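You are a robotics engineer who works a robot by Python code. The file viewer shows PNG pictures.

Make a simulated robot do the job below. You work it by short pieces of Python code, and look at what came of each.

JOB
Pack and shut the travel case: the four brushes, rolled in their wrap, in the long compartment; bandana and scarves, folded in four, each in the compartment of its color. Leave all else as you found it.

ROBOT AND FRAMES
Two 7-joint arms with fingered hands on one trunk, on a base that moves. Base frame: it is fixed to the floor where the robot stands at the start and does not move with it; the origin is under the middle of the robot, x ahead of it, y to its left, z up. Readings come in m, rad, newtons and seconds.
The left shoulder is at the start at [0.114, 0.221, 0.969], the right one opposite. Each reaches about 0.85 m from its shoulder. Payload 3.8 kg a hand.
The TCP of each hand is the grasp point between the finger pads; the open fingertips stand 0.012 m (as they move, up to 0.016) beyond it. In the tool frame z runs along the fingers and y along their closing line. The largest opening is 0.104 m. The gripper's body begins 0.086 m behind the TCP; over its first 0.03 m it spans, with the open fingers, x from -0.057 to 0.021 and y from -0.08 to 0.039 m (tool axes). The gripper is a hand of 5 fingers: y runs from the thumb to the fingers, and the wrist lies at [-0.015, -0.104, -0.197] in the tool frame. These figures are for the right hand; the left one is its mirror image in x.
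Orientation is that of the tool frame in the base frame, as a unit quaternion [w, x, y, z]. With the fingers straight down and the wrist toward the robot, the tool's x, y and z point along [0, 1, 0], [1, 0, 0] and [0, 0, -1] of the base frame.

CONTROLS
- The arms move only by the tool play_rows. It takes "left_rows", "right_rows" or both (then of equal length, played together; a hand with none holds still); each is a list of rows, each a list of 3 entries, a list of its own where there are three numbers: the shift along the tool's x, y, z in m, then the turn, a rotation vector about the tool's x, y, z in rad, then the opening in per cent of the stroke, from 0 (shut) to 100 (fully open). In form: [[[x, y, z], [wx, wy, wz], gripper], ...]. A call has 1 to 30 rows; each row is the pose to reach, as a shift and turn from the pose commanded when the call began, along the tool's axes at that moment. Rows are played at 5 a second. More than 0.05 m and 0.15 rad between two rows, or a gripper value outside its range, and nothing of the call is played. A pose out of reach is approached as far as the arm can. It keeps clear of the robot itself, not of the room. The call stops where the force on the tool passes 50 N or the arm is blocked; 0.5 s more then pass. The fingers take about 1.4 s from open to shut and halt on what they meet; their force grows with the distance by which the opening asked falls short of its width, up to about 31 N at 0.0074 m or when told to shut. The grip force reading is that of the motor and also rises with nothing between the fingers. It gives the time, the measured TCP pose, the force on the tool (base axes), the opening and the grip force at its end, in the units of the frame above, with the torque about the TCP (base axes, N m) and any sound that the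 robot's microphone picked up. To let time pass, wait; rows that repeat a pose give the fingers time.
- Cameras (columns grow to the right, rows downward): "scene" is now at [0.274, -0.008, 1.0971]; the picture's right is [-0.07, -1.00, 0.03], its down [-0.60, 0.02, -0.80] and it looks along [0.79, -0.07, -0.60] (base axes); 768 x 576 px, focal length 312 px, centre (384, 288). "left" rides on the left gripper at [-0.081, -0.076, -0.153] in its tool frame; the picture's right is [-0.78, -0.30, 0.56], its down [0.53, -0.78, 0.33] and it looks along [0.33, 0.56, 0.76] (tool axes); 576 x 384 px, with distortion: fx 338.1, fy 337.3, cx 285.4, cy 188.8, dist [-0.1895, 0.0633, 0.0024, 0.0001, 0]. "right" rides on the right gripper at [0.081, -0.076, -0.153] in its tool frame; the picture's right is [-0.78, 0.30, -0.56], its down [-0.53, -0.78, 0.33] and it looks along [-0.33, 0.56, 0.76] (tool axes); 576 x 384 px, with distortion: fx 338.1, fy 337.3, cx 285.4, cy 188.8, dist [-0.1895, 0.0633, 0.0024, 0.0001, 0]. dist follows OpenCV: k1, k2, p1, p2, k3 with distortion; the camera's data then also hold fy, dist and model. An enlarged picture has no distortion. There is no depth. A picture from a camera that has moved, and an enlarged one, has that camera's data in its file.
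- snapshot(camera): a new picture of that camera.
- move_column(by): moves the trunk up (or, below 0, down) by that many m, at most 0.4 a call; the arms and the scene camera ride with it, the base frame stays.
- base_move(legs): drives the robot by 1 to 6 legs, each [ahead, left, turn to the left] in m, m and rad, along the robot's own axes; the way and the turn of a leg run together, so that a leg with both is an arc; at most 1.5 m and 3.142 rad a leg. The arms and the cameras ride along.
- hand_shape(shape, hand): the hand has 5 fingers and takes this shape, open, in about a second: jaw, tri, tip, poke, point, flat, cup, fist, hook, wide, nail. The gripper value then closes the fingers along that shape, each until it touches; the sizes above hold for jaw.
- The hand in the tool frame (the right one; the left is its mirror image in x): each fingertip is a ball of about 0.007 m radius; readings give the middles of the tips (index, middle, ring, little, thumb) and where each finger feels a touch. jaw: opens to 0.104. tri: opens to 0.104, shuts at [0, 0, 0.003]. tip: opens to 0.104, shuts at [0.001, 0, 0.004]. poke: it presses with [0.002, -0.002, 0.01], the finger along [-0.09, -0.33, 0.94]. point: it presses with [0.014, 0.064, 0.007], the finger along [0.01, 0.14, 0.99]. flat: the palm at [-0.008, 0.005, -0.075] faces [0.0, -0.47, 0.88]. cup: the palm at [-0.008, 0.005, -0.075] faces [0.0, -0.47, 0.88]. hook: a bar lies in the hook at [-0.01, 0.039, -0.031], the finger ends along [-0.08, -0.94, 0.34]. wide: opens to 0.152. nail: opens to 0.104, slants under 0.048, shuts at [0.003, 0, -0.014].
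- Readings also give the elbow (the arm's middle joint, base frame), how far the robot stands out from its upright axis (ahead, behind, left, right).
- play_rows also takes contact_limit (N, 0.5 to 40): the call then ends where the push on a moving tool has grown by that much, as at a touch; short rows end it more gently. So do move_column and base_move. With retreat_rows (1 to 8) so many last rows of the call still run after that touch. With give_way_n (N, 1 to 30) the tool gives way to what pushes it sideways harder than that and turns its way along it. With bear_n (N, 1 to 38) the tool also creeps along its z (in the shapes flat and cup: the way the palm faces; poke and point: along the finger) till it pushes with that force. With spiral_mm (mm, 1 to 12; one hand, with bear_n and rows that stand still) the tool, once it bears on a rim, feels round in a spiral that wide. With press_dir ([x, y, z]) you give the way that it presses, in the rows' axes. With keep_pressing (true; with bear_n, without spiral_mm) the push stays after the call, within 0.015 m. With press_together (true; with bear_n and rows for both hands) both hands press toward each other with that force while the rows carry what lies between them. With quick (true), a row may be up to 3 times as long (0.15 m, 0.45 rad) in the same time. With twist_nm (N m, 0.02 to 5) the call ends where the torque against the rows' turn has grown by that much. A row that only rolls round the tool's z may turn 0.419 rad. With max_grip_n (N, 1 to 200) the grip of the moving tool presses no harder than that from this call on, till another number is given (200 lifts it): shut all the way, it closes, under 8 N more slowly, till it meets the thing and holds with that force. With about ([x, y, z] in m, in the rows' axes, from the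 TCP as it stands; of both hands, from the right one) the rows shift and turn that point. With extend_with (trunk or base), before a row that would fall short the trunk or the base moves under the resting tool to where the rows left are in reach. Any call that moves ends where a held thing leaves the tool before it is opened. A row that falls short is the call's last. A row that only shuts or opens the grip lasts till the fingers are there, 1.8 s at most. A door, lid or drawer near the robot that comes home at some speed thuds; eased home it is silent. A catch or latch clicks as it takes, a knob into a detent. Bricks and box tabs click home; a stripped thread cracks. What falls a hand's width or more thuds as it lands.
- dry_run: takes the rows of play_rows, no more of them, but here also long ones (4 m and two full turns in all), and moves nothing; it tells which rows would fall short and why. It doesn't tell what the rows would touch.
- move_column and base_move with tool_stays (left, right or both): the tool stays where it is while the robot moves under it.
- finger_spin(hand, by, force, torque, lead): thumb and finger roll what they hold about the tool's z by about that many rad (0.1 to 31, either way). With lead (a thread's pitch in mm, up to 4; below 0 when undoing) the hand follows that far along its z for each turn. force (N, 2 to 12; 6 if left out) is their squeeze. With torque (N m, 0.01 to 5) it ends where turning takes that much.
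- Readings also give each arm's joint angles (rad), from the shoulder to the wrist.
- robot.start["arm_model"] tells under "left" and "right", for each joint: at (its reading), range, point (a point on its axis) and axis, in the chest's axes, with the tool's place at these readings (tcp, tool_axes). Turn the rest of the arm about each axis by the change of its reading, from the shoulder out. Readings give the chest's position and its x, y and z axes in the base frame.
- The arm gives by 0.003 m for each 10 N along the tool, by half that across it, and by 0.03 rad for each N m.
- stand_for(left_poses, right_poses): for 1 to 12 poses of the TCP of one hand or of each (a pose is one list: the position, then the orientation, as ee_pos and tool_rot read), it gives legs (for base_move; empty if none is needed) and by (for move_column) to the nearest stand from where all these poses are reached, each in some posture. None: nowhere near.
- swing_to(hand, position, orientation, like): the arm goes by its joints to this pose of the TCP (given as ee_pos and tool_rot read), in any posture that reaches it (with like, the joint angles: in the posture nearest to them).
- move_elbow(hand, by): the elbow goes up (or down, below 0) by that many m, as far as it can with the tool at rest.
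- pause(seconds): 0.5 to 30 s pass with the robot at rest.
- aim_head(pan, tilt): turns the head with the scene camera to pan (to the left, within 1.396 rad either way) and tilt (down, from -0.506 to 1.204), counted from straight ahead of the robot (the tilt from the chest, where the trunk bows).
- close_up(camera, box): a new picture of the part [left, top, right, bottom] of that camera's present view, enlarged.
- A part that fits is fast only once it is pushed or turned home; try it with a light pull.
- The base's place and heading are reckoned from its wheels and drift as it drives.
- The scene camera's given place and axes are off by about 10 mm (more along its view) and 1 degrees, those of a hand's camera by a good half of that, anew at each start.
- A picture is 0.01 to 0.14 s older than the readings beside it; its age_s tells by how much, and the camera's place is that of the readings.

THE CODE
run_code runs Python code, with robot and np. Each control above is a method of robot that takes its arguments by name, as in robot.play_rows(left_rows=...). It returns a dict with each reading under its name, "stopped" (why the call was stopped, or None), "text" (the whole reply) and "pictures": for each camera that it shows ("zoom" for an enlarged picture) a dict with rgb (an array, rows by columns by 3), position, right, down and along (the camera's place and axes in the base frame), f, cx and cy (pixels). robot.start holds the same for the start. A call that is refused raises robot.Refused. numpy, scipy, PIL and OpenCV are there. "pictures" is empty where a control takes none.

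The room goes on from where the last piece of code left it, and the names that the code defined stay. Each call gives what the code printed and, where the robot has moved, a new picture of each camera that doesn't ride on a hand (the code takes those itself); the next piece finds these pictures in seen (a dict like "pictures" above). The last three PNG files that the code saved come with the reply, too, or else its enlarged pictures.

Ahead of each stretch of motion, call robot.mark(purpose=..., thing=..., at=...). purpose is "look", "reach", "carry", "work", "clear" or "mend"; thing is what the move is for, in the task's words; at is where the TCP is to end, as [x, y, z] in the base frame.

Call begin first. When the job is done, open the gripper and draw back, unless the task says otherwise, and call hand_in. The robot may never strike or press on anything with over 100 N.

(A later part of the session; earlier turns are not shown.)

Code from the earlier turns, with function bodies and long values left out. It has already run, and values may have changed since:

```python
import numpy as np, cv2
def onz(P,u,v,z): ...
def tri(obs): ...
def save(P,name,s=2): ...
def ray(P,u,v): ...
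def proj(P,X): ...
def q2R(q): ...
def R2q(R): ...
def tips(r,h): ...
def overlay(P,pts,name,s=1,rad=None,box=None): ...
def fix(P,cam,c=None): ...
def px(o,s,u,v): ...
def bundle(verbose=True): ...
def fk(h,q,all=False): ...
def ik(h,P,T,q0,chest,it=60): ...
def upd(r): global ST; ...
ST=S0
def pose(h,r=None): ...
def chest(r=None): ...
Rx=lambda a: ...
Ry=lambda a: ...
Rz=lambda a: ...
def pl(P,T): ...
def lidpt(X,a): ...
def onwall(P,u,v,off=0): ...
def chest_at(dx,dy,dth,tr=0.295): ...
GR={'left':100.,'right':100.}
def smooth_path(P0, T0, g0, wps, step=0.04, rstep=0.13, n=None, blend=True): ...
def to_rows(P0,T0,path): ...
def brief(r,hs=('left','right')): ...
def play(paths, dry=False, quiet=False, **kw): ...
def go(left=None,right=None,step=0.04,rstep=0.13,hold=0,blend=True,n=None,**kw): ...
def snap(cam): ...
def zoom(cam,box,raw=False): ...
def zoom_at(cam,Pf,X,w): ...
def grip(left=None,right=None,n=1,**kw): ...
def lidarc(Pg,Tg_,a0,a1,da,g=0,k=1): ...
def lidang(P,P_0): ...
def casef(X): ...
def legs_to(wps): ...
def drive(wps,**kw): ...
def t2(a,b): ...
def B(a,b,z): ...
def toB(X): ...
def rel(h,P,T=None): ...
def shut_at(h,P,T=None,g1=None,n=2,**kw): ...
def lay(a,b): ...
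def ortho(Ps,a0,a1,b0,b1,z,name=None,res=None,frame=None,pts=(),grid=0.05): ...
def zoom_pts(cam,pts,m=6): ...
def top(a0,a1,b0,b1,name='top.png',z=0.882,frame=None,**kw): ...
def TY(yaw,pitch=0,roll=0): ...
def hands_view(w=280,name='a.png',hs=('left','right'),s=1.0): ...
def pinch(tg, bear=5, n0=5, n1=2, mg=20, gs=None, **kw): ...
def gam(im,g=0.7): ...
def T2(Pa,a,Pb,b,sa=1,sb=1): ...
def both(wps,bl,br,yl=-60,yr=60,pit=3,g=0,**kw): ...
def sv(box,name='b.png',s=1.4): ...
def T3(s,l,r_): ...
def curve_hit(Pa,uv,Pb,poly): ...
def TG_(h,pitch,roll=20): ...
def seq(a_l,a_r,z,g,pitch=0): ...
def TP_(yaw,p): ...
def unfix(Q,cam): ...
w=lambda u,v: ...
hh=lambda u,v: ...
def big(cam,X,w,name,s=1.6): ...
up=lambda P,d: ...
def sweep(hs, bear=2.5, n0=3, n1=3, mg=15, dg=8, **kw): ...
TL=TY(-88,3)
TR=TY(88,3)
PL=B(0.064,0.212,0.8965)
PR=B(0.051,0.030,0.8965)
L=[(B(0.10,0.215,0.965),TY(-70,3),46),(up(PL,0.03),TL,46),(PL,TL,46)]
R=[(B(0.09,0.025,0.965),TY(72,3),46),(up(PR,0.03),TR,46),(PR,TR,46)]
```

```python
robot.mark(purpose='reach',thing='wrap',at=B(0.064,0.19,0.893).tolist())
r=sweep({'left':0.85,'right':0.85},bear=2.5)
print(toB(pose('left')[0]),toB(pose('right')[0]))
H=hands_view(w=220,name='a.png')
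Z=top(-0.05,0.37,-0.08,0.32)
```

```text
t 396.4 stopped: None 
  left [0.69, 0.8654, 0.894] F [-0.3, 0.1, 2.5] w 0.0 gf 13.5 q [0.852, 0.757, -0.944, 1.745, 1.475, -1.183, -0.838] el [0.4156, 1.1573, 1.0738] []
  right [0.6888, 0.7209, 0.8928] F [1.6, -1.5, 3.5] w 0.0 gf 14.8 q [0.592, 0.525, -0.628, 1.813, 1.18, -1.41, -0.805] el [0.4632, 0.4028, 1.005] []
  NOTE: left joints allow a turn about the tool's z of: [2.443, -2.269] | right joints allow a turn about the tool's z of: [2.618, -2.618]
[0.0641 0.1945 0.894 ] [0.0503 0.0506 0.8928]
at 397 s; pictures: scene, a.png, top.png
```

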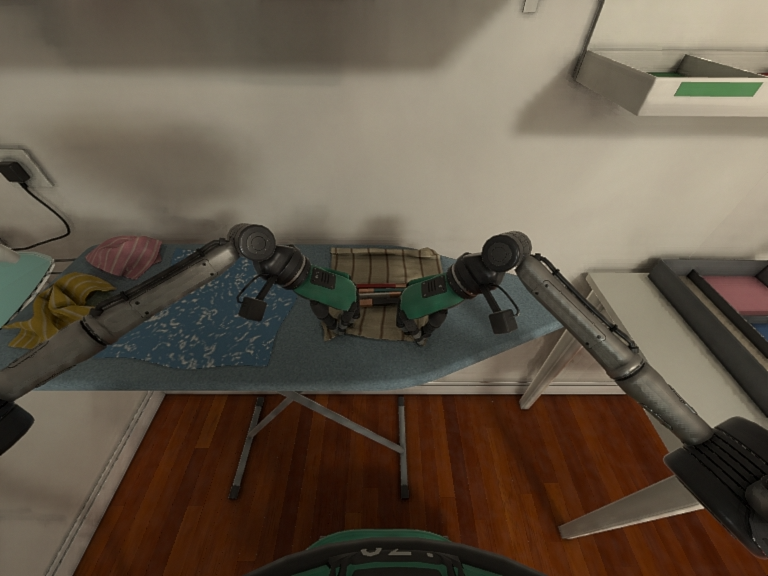

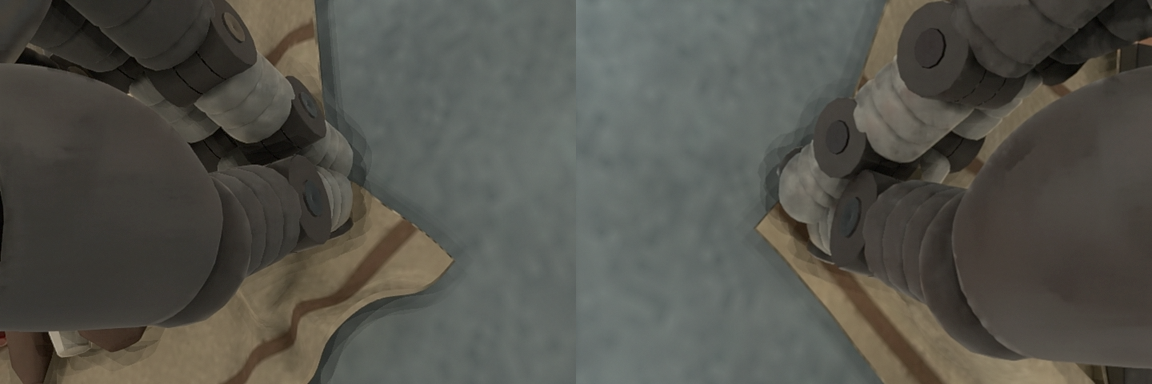

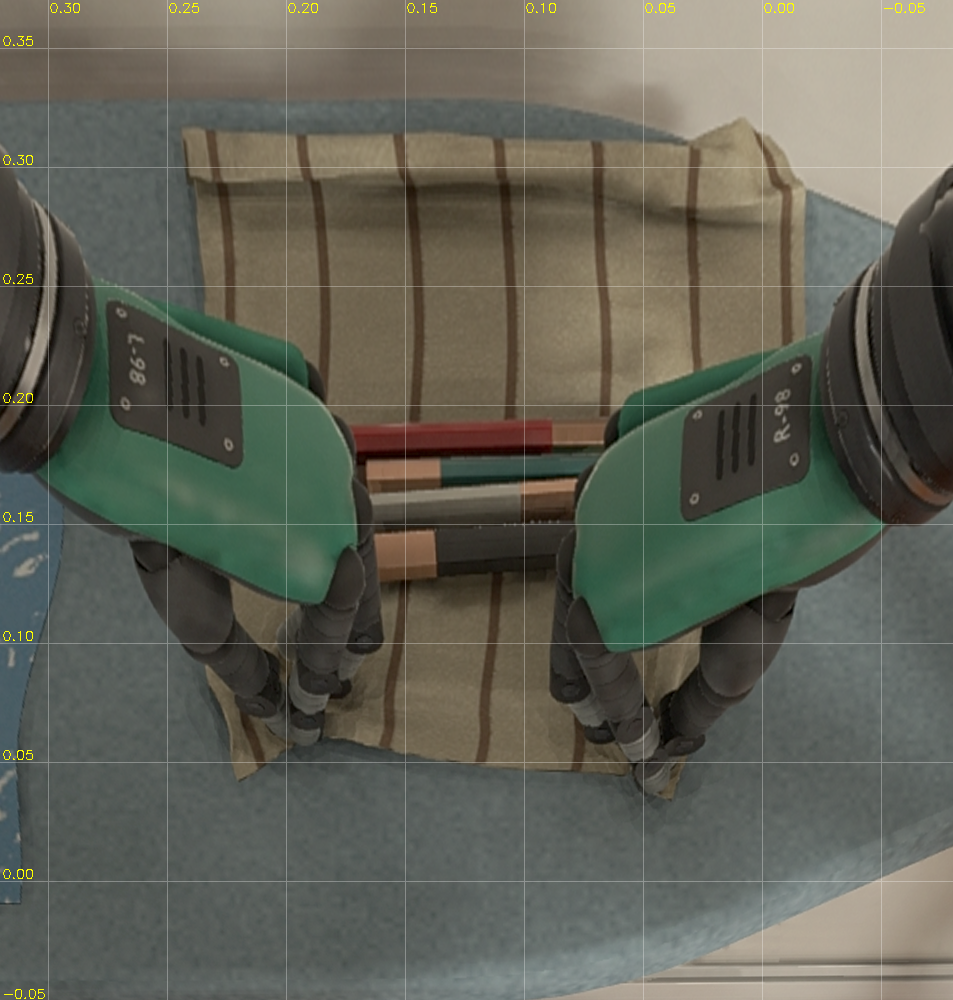

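```python
ZL=big('left',pose('left')[0],130,'a.png')
ZR=big('right',pose('right')[0],130,'c.png')
S=snap('scene');u,v=proj(S,B(0.06,0.12,0.895));ZS=sv([u-60,v-45,u+60,v+25],'b.png',1.5)
print(ST['text'])
```

```text
time: 396.4
left_ee_pos: [0.69, 0.8654, 0.894]
left_tool_rot: [0.003, 0.998, 0.063, 0.022]
left_wrist_force: [-0.3, 0.1, 2.5]
left_mean force: [-0.42, -0.88, 3.43]
left_moment: [0.04, -0.01, 0.03]
left_gripper_width: 0.0
left_grip_force: 13.5
left_shape: jaw
left_fingertips: [[-0.0061, 0.002, 0.0035], [0.0109, 0.0026, 0.0067], [0.0281, -0.0006, 0.0002], [0.0419, 0.0023, -0.0118], [0.0002, -0.0073, 0.0035]]
left_joint angles: [0.852, 0.757, -0.944, 1.745, 1.475, -1.183, -0.838]
left_elbow: [0.4156, 1.1573, 1.0738]
right_ee_pos: [0.6888, 0.7209, 0.8928]
right_tool_rot: [0.028, -0.027, 0.999, 0.0]
right_wrist_force: [1.6, -1.5, 3.5]
right_mean force: [-0.35, -0.29, 3.02]
right_moment: [-0.05, -0.05, -0.02]
right_gripper_width: 0.0
right_grip_force: 14.8
right_shape: tri
right_fingertips: [[0.0093, 0.0011, 0.004], [-0.0082, 0.0042, 0.005], [-0.0253, -0.0073, -0.0567], [-0.0365, -0.0071, -0.0638], [-0.0004, -0.008, 0.0043]]
right_joint angles: [0.592, 0.525, -0.628, 1.813, 1.18, -1.41, -0.805]
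right_elbow: [0.4632, 0.4028, 1.005]
left joints allow a turn about the tool's z of: [2.443, -2.269]
right joints allow a turn about the tool's z of: [2.618, -2.618]
trunk travel left (down, up): [-0.295, 0.162]
robot x, y, heading: [0.248, 0.7374, 0.096]
stands out: [0.511, 0.356, 0.483, 0.43]
chest position: [0.2386, 0.7364, 1.2231]
chest axes: [[0.9931, 0.0935, -0.0703], [-0.0937, 0.9956, 0.0002], [0.07, 0.0064, 0.9975]]
head pan, tilt: [-0.002, 0.721]
at 397 s; pictures: a.png, c.png, b.png
```

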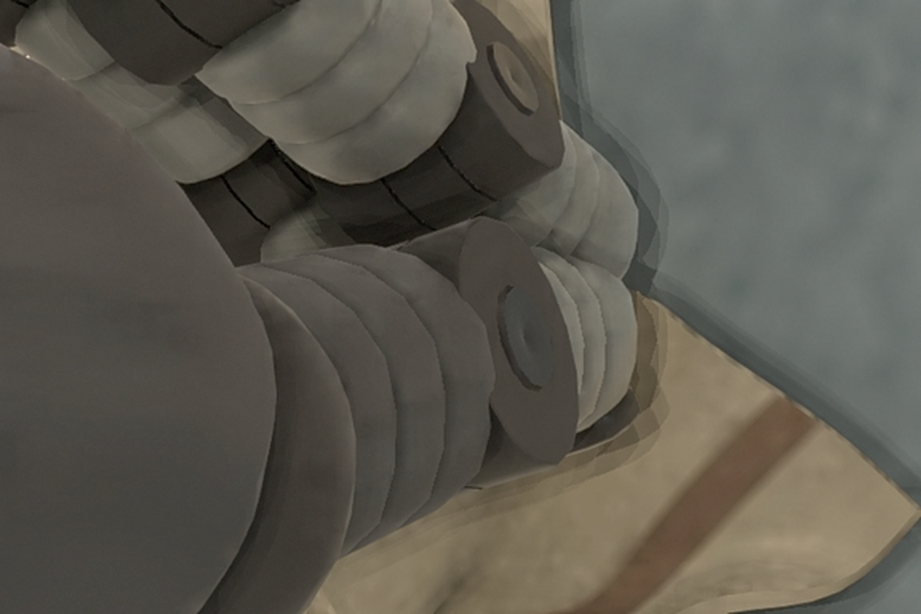

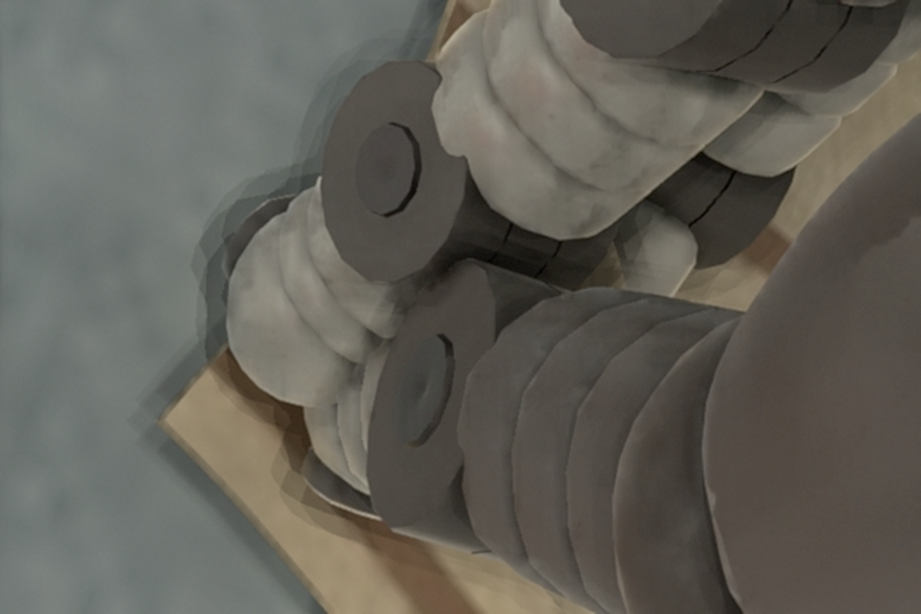

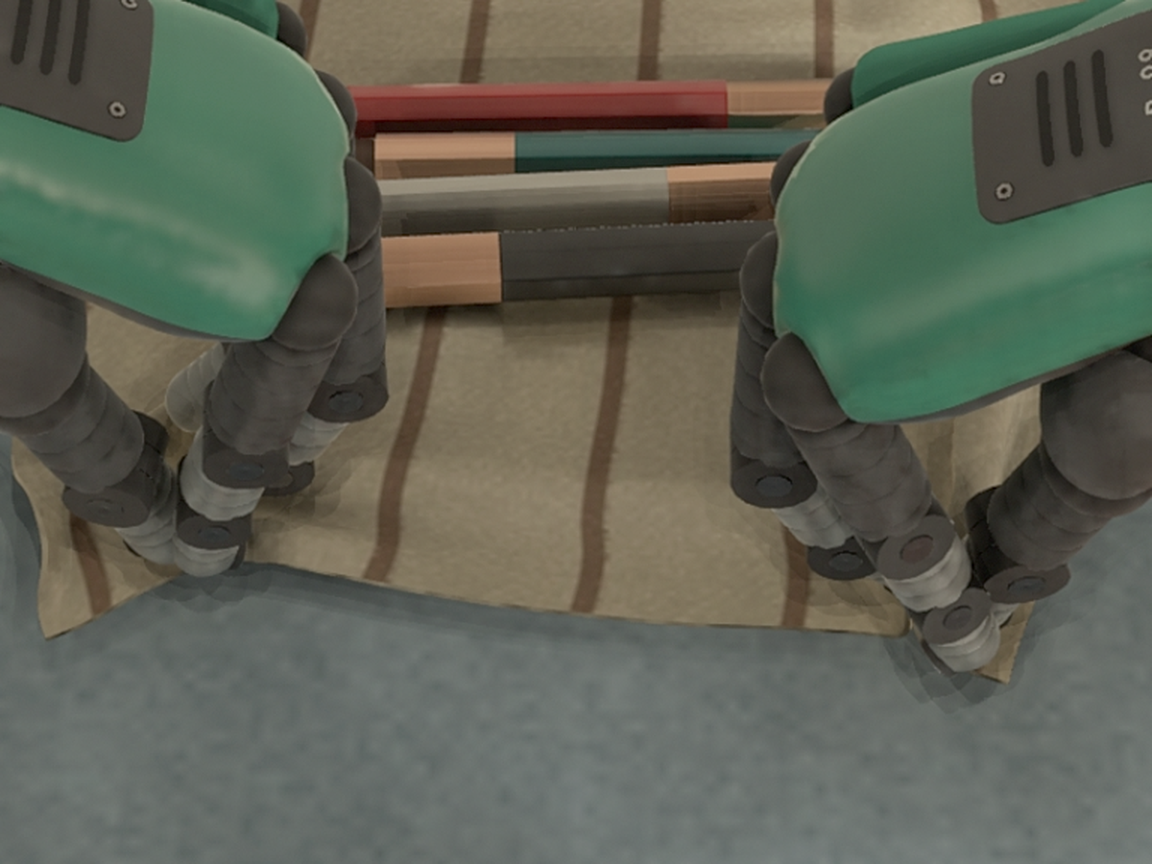

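```python
robot.mark(purpose='work',thing='wrap',at=B(0.072,0.195,0.925).tolist())
r=go(left=[(B(0.072,0.1945,0.922),TL,0)],right=[(B(0.058,0.0506,0.922),TR,0)],step=0.01)
H=hands_view(w=260,name='a.png')
S=snap('scene');u,v=proj(S,B(0.07,0.12,0.90));ZS=sv([u-75,v-65,u+75,v+35],'b.png',1.5)
```

```text
t 398.4 stopped: None 
  left [0.6978, 0.865, 0.9199] F [0.2, 0.0, 0.3] w 0.0 gf 15.5 q [0.902, 0.747, -0.929, 1.749, 1.491, -1.239, -0.817] el [0.4215, 1.1583, 1.0789] []
  right [0.6972, 0.7222, 0.9202] F [-1.1, 0.1, 0.1] w 0.0 gf 15.2 q [0.648, 0.515, -0.609, 1.81, 1.213, -1.459, -0.78] el [0.4755, 0.4075, 1.0117] []
  NOTE: left joints allow a turn about the tool's z of: [2.443, -2.269] | right joints allow a turn about the tool's z of: [2.443, -2.618]
at 402 s; pictures: scene, a.png, b.png
```

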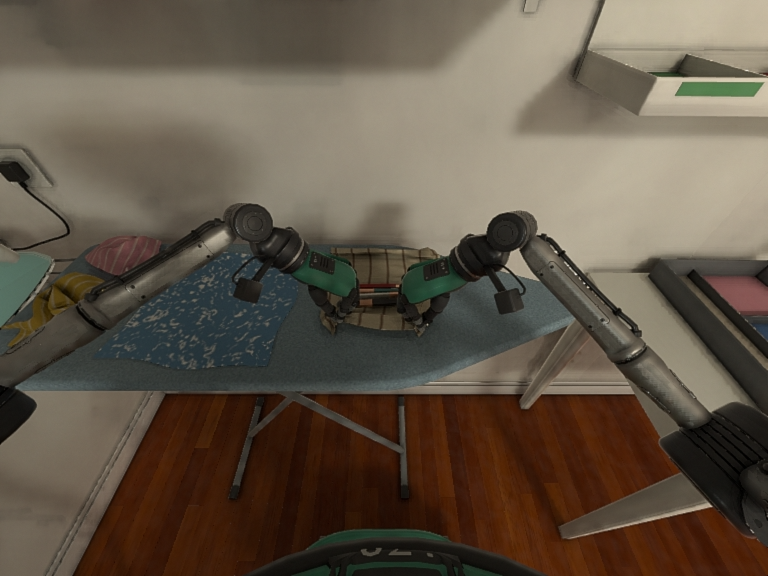

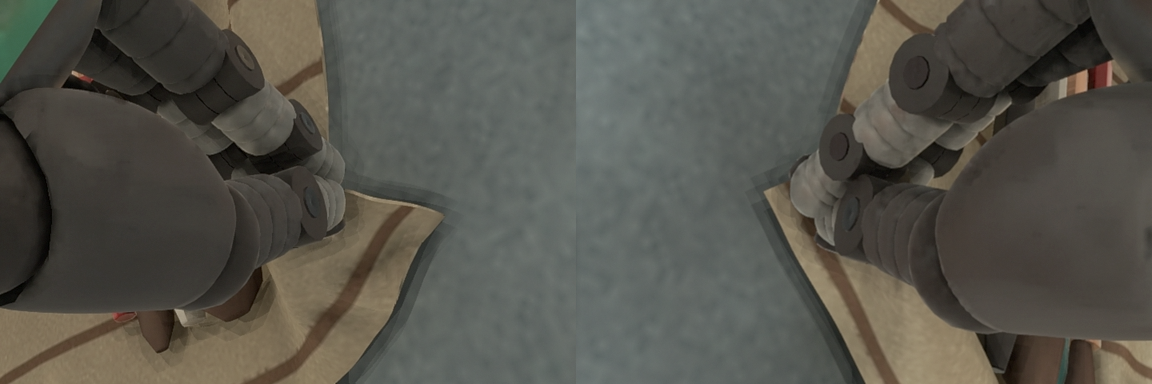

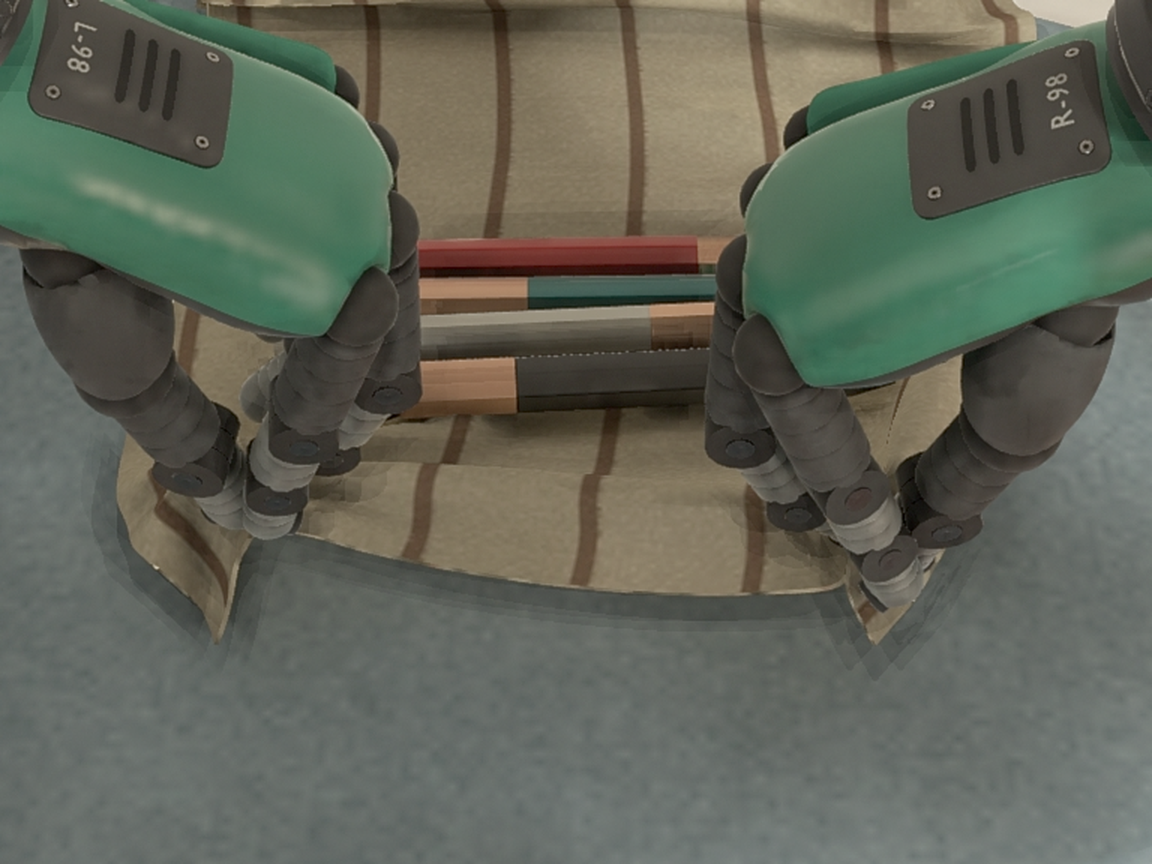

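```python
for p in (-20,-35,-50):
  for y in (88,70):
    L=[(B(0.10,0.1945,0.945),TY(-y,p*0.3),0),(B(0.135,0.1945,0.95),TY(-y,p*0.7),0),(B(0.168,0.1945,0.925),TY(-y,p),0)]
    R=[(B(0.095,0.0506,0.95),TY(y,p*0.3),0),(B(0.135,0.0506,0.955),TY(y,p*0.7),0),(B(0.172,0.0506,0.925),TY(y,p),0)]
    print(p,y);r=go(left=L,right=R,dry=True)
```

```text
-20 88
every row is in reach
left fingertips at the last pose, as now bent (base frame): [[0.79, 0.872, 0.922], [0.803, 0.874, 0.917], [0.82, 0.878, 0.916], [0.838, 0.878, 0.922], [0.793, 0.881, 0.921]]
right fingertips at the last pose, as now bent (base frame): [[0.8, 0.727, 0.926], [0.816, 0.736, 0.917], [0.855, 0.729, 0.978], [0.868, 0.729, 0.979], [0.809, 0.725, 0.921]]
-20 70
every row is in reach
left fingertips at the last pose, as now bent (base frame): [[0.791, 0.872, 0.922], [0.803, 0.877, 0.917], [0.818, 0.887, 0.916], [0.835, 0.891, 0.923], [0.791, 0.881, 0.922]]
right fingertips at the last pose, as now bent (base frame): [[0.799, 0.73, 0.927], [0.818, 0.732, 0.917], [0.853, 0.721, 0.979], [0.866, 0.718, 0.981], [0.807, 0.725, 0.922]]
-35 88
left hand would fall short: row 6, 7 (row 6: the arm is stretched; short by 0.011 m and 0.052 rad; the last pose is in reach with the trunk moved by -0.1 m; with extend_with the robot looks for a place from which the rows are in reach)
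right hand would fall short: row 6, 7 (row 6: the arm is stretched; short by 0.013 m and 0.052 rad; the last pose is in reach with the trunk moved by -0.1 m; with extend_with the robot looks for a place from which the rows are in reach)
left fingertips at the last pose, as now bent (base frame): [[0.79, 0.872, 0.924], [0.801, 0.874, 0.915], [0.817, 0.878, 0.909], [0.836, 0.878, 0.911], [0.792, 0.881, 0.921]]
right fingertips at the last pose, as now bent (base frame): [[0.801, 0.727, 0.929], [0.814, 0.735, 0.915], [0.867, 0.73, 0.964], [0.88, 0.73, 0.962], [0.808, 0.725, 0.921]]
-35 70
left hand would fall short: row 8 (row 8: the arm is stretched; short by 0.006 m and 0.035 rad; the last pose is in reach with the trunk moved by -0.15 m; with extend_with the robot looks for a place from which the rows are in reach)
right hand would fall short: row 8 (row 8: the arm is stretched; short by 0.009 m and 0.035 rad; the last pose is in reach with the trunk moved by -0.15 m; with extend_with the robot looks for a place from which the rows are in reach)
left fingertips at the last pose, as now bent (base frame): [[0.79, 0.872, 0.923], [0.8, 0.877, 0.915], [0.815, 0.886, 0.91], [0.833, 0.891, 0.912], [0.791, 0.881, 0.922]]
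right fingertips at the last pose, as now bent (base frame): [[0.8, 0.73, 0.929], [0.815, 0.732, 0.915], [0.865, 0.722, 0.966], [0.878, 0.719, 0.964], [0.806, 0.725, 0.922]]
-50 88
left hand would fall short: row 7, 8, 9 (row 7: the arm is stretched; short by 0.013 m and 0.105 rad; the last pose is in reach with the trunk moved by -0.2 m; with extend_with the robot looks for a place from which the rows are in reach)
right hand would fall short: row 7, 8, 9 (row 7: the arm is stretched; short by 0.014 m and 0.105 rad; the last pose is in reach with the trunk moved by -0.2 m; with extend_with the robot looks for a place from which the rows are in reach)
left fingertips at the last pose, as now bent (base frame): [[0.79, 0.872, 0.925], [0.798, 0.874, 0.913], [0.812, 0.877, 0.904], [0.83, 0.878, 0.901], [0.791, 0.881, 0.922]]
right fingertips at the last pose, as now bent (base frame): [[0.802, 0.727, 0.931], [0.811, 0.735, 0.914], [0.875, 0.73, 0.948], [0.887, 0.731, 0.943], [0.807, 0.725, 0.922]]
-50 70
left hand would fall short: row 9, 10 (row 9: the arm is stretched; short by 0.02 m and 0.122 rad; the last pose is in reach with the trunk moved by -0.15 m; with extend_with the robot looks for a place from which the rows are in reach)
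right hand would fall short: row 9, 10 (row 9: the arm is stretched; short by 0.023 m and 0.122 rad; the last pose is in reach with the trunk moved by -0.15 m; with extend_with the robot looks for a place from which the rows are in reach)
left fingertips at the last pose, as now bent (base frame): [[0.79, 0.872, 0.924], [0.797, 0.877, 0.913], [0.81, 0.886, 0.905], [0.828, 0.89, 0.902], [0.79, 0.88, 0.923]]
right fingertips at the last pose, as now bent (base frame): [[0.801, 0.73, 0.931], [0.812, 0.732, 0.913], [0.874, 0.723, 0.95], [0.886, 0.72, 0.945], [0.806, 0.725, 0.923]]
at 407 s; pictures: scene
```

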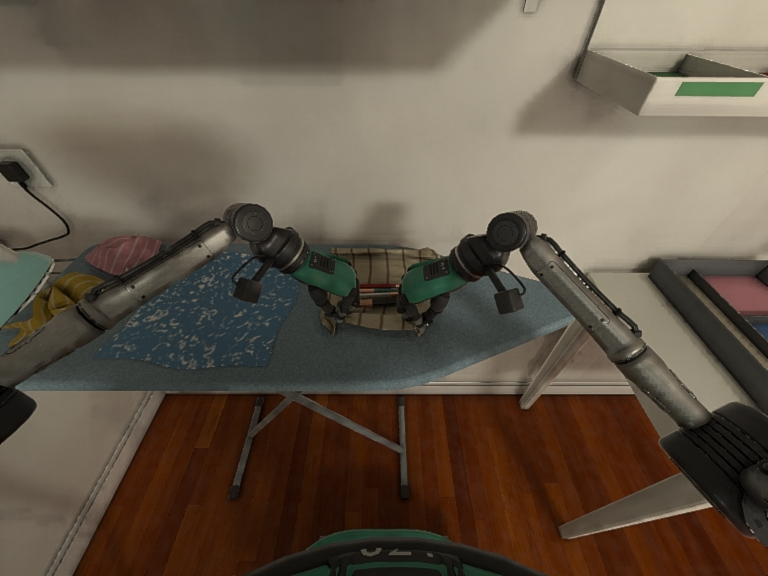

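```python
robot.mark(purpose='work',thing='wrap',at=B(0.176,0.1945,0.926).tolist())
L=[(B(0.095,0.1945,0.938),TY(-88,-5),0),(B(0.135,0.1945,0.942),TY(-88,-16),0),(B(0.174,0.1945,0.929),TY(-88,-25),0)]
R=[(B(0.09,0.0506,0.945),TY(88,-5),0),(B(0.135,0.0506,0.952),TY(88,-16),0),(B(0.182,0.0506,0.929),TY(88,-25),0)]
r=go(left=L,right=R,step=0.013)
H=hands_view(w=300,name='a.png')
S=snap('scene');u,v=proj(S,B(0.16,0.12,0.90));ZS=sv([u-75,v-55,u+75,v+50],'b.png',1.5)
Z=top(-0.05,0.37,-0.08,0.32)
```

```text
t 410.0 stopped: None 
  left [0.7915, 0.8744, 0.9325] F [1.0, 0.0, 0.0] w 0.0 gf 15.2 q [1.372, 0.082, -0.984, 0.302, 1.662, -1.686, -1.236] el [0.5467, 0.9891, 1.1608] []
  right [0.8067, 0.7304, 0.9346] F [0.6, -0.3, 0.6] w 0.0 gf 15.4 q [1.375, -0.016, -0.703, 0.223, 1.374, -1.688, -1.227] el [0.5847, 0.5697, 1.1676] []
  NOTE: left hand out of reach, approached as far as the arm can: row 11 (row 11: the arm is stretched; short by 0.004 m and 0.017 rad) | right hand out of reach, approached as far as the arm can: row 11 (row 11: the arm is stretched; short by 0.008 m and 0.017 rad) | left joints allow a turn about the tool's z of: [0.0, -2.793] | right joints allow a turn about the tool's z of: [0.0, 0.0]
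at 414 s; pictures: scene, a.png, b.png, top.png
```

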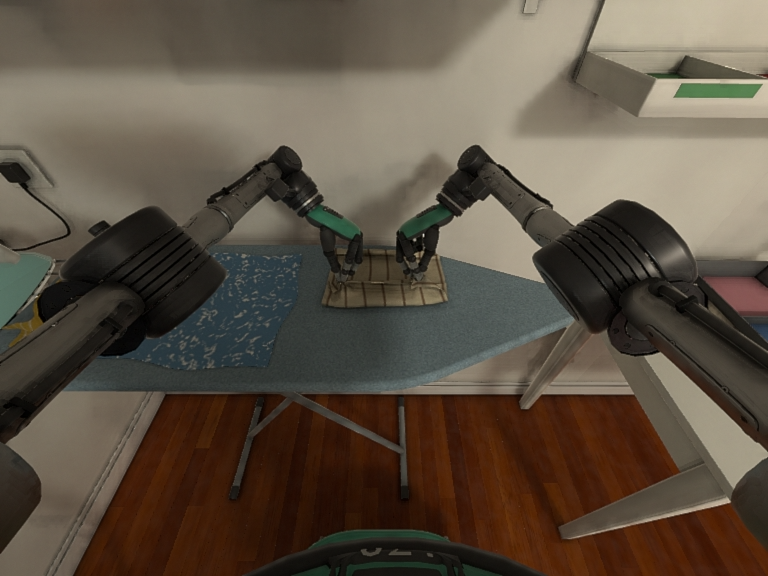

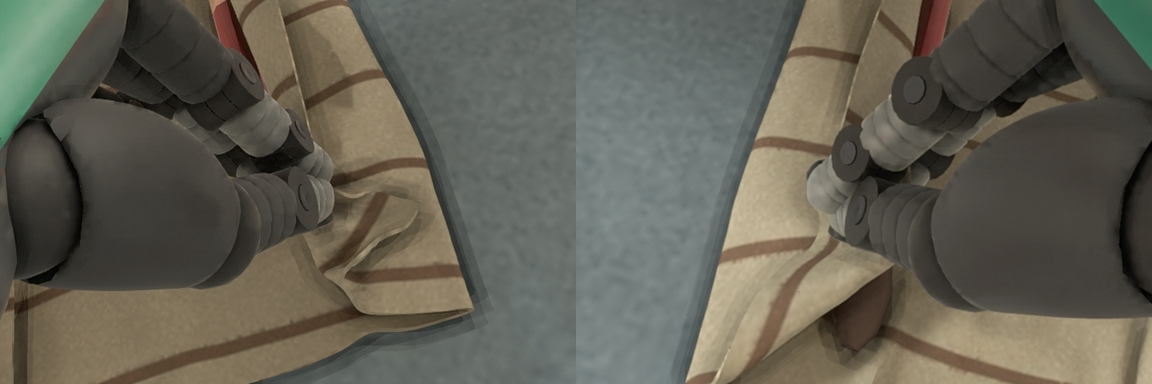

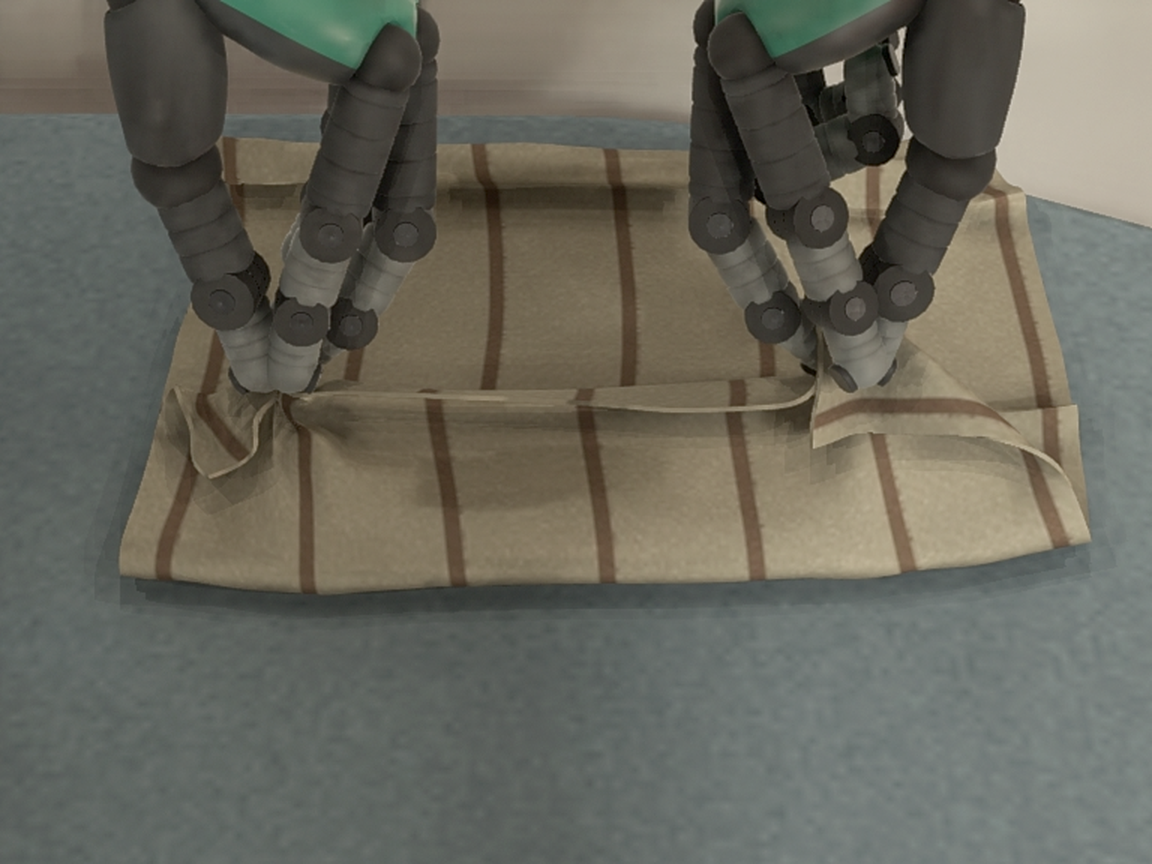

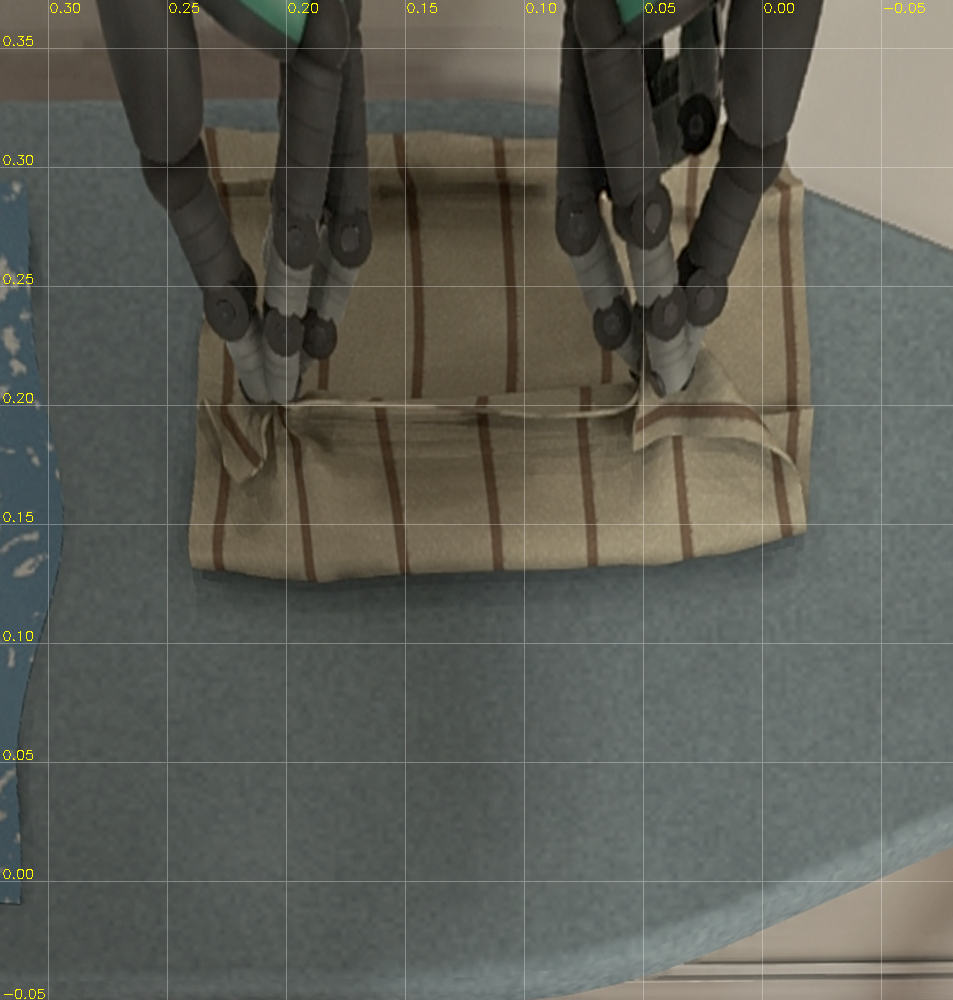

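```python
robot.mark(purpose='work',thing='wrap',at=B(0.176,0.2,0.92).tolist())
TL=TY(-88,-19);TR=TY(88,-19)
def opn(P,T,gs,k=1,dz=None):
    return [(P-k*T[:,1]*g*0.00105/2+np.array([0,0,0 if dz is None else dz[i]]),T,g) for i,g in enumerate(gs)]
PL=B(0.175,0.1945,0.921);PR=B(0.183,0.0506,0.919)
r=go(left=[(PL,TL,0)],right=[(PR,TR,0)],step=0.006,rstep=0.05)
robot.mark(purpose='clear',thing='wrap',at=B(0.176,0.21,0.96).tolist())
gs=[5,13,22,31,38,40,40,40];dz=[0,0,0,0,0.001,0.006,0.018,0.03]
r=play({'left':opn(PL,TL,gs,1,dz),'right':opn(PR,TR,gs,1,dz)})
H=hands_view(w=380,name='a.png')
S=snap('scene');u,v=proj(S,B(0.16,0.12,0.90));ZS=sv([u-75,v-55,u+75,v+50],'b.png',1.5)
Z=top(-0.05,0.37,-0.08,0.32)
```

```text
t 415.7 stopped: None 
  left [0.7974, 0.875, 0.9235] F [0.0, -0.6, 0.1] w 0.0 gf 15.3 q [1.344, 0.12, -0.984, 0.386, 1.655, -1.646, -1.223] el [0.5443, 0.9988, 1.1497] []
  right [0.8109, 0.7314, 0.9296] F [0.4, 0.0, 0.6] w 0.0 gf 14.7 q [1.401, -0.042, -0.695, 0.147, 1.356, -1.662, -1.281] el [0.585, 0.5781, 1.1726] []
  NOTE: right hand out of reach, approached as far as the arm can: row 3 (row 3: the arm is stretched; short by 0.006 m and 0.017 rad) | left joints allow a turn about the tool's z of: [0.0, -2.793] | right joints allow a turn about the tool's z of: [0.0, 0.0]
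t 416.6 stopped: None 
  left [0.8002, 0.8775, 0.923] F [-0.1, -0.5, -0.1] w 0.0007 gf 0.0 q [1.339, 0.129, -0.988, 0.403, 1.648, -1.63, -1.23] el [0.537, 1.0006, 1.1487] []
  right [0.8144, 0.7282, 0.9226] F [0.4, -0.2, 0.1] w 0.0001 gf 0.1 q [1.347, 0.009, -0.733, 0.272, 1.395, -1.646, -1.244] el [0.5834, 0.5648, 1.1576] []
  NOTE: right hand out of reach, approached as far as the arm can: row 1 (row 1: the arm is stretched; short by 0.009 m and 0.017 rad) | left joints allow a turn about the tool's z of: [0.0, -2.793] | right joints allow a turn about the tool's z of: [0.0, 0.0]
at 419 s; pictures: scene, a.png, b.png, top.png
```

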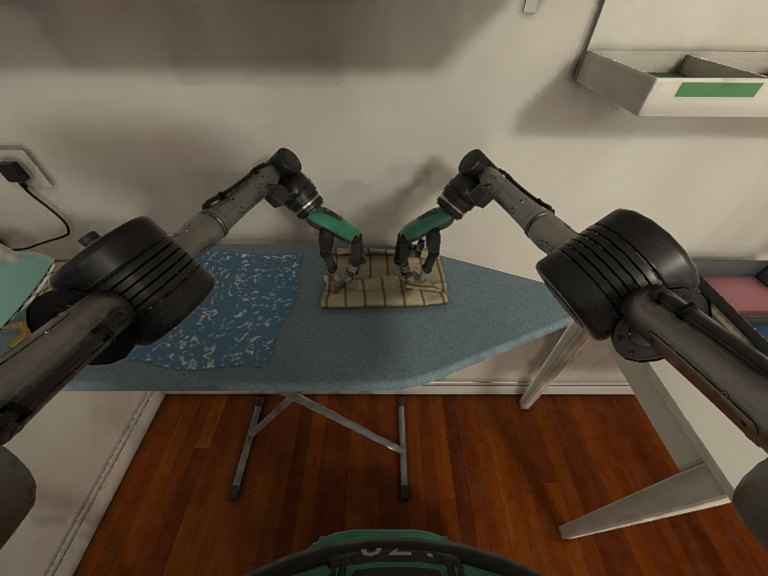

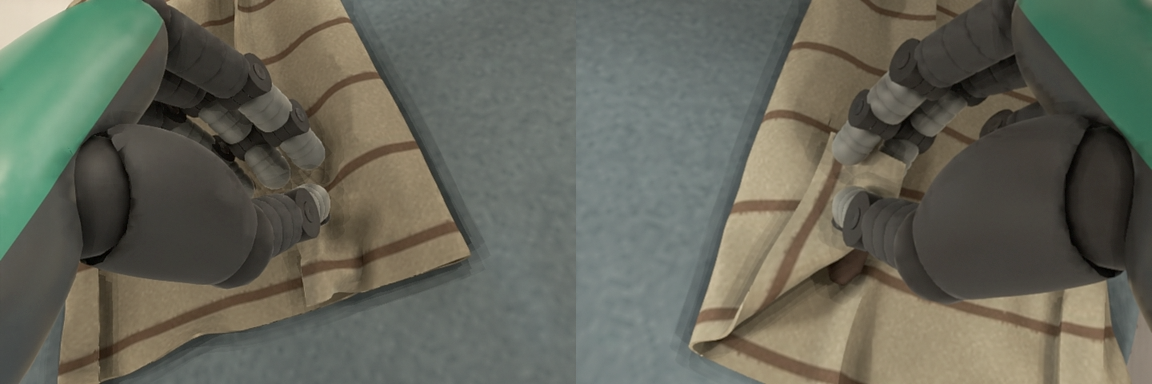

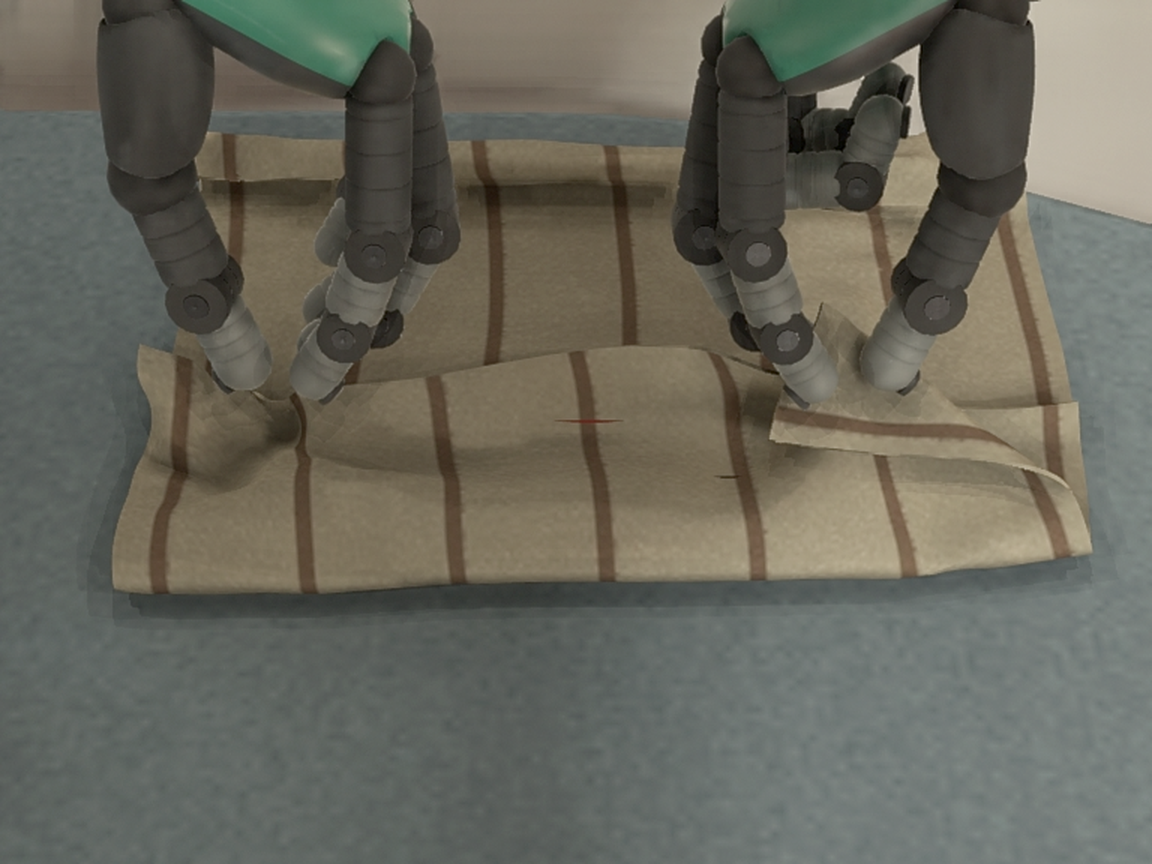

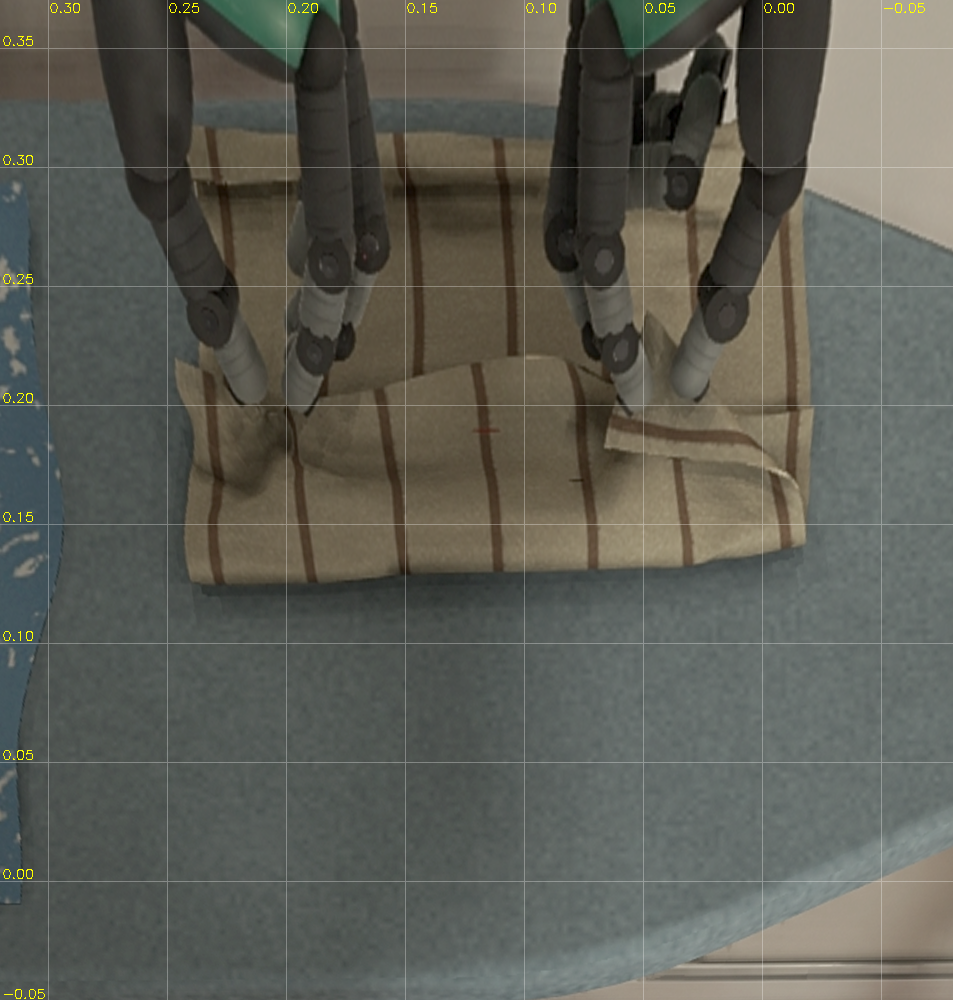

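```python
GR['left']=5.;GR['right']=5.
print(toB(pose('left')[0]),toB(pose('right')[0]))
robot.mark(purpose='clear',thing='wrap',at=B(0.2,0.0,0.95).tolist())
L=[(B(0.176,0.205,0.924),TY(-86,-14),20),(B(0.18,0.215,0.935),TY(-80,-8),30),(B(0.20,0.225,0.96),TY(-65,0),36)]
R=[(B(0.182,0.042,0.917),TY(86,-12),12),(B(0.192,0.008,0.914),TY(82,-6),18),(B(0.20,-0.012,0.925),TY(76,-2),26),(B(0.21,-0.008,0.96),TY(65,0),36)]
go(left=L,right=R,step=0.012,rstep=0.07,dry=True)
r=go(left=L,right=R,step=0.012,rstep=0.07)
H=hands_view(w=380,name='a.png')
S=snap('scene');u,v=proj(S,B(0.2,0.12,0.90));ZS=sv([u-75,v-55,u+75,v+50],'b.png',1.5)
Z=top(-0.05,0.37,-0.08,0.32)
```

```text
[0.1749 0.1969 0.923 ] [0.1761 0.0469 0.9226]
every row is in reach
left fingertips at the last pose, as now bent (base frame): [[0.822, 0.897, 0.955], [0.837, 0.905, 0.955], [0.852, 0.913, 0.959], [0.866, 0.919, 0.971], [0.817, 0.917, 0.956]]
right fingertips at the last pose, as now bent (base frame): [[0.847, 0.689, 0.958], [0.864, 0.683, 0.958], [0.873, 0.662, 1.017], [0.883, 0.656, 1.024], [0.848, 0.666, 0.959]]
t 421.3 stopped: None 
  left [0.8223, 0.9086, 0.959] F [-0.4, -1.0, 0.2] w 0.0367 gf 0.1 q [1.143, 0.585, -0.958, 1.293, 1.463, -1.208, -0.635] el [0.4793, 1.1226, 1.1142] []
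  right [0.8523, 0.6763, 0.9607] F [-0.2, -0.5, 0.7] w 0.0364 gf 0.1 q [1.025, 0.454, -0.684, 1.258, 1.236, -1.36, -0.672] el [0.5421, 0.4288, 1.0839] []
  NOTE: left joints allow a turn about the tool's z of: [0.873, -2.967] | right joints allow a turn about the tool's z of: [2.269, -0.698]
at 421 s; pictures: scene, a.png, b.png, top.png
```

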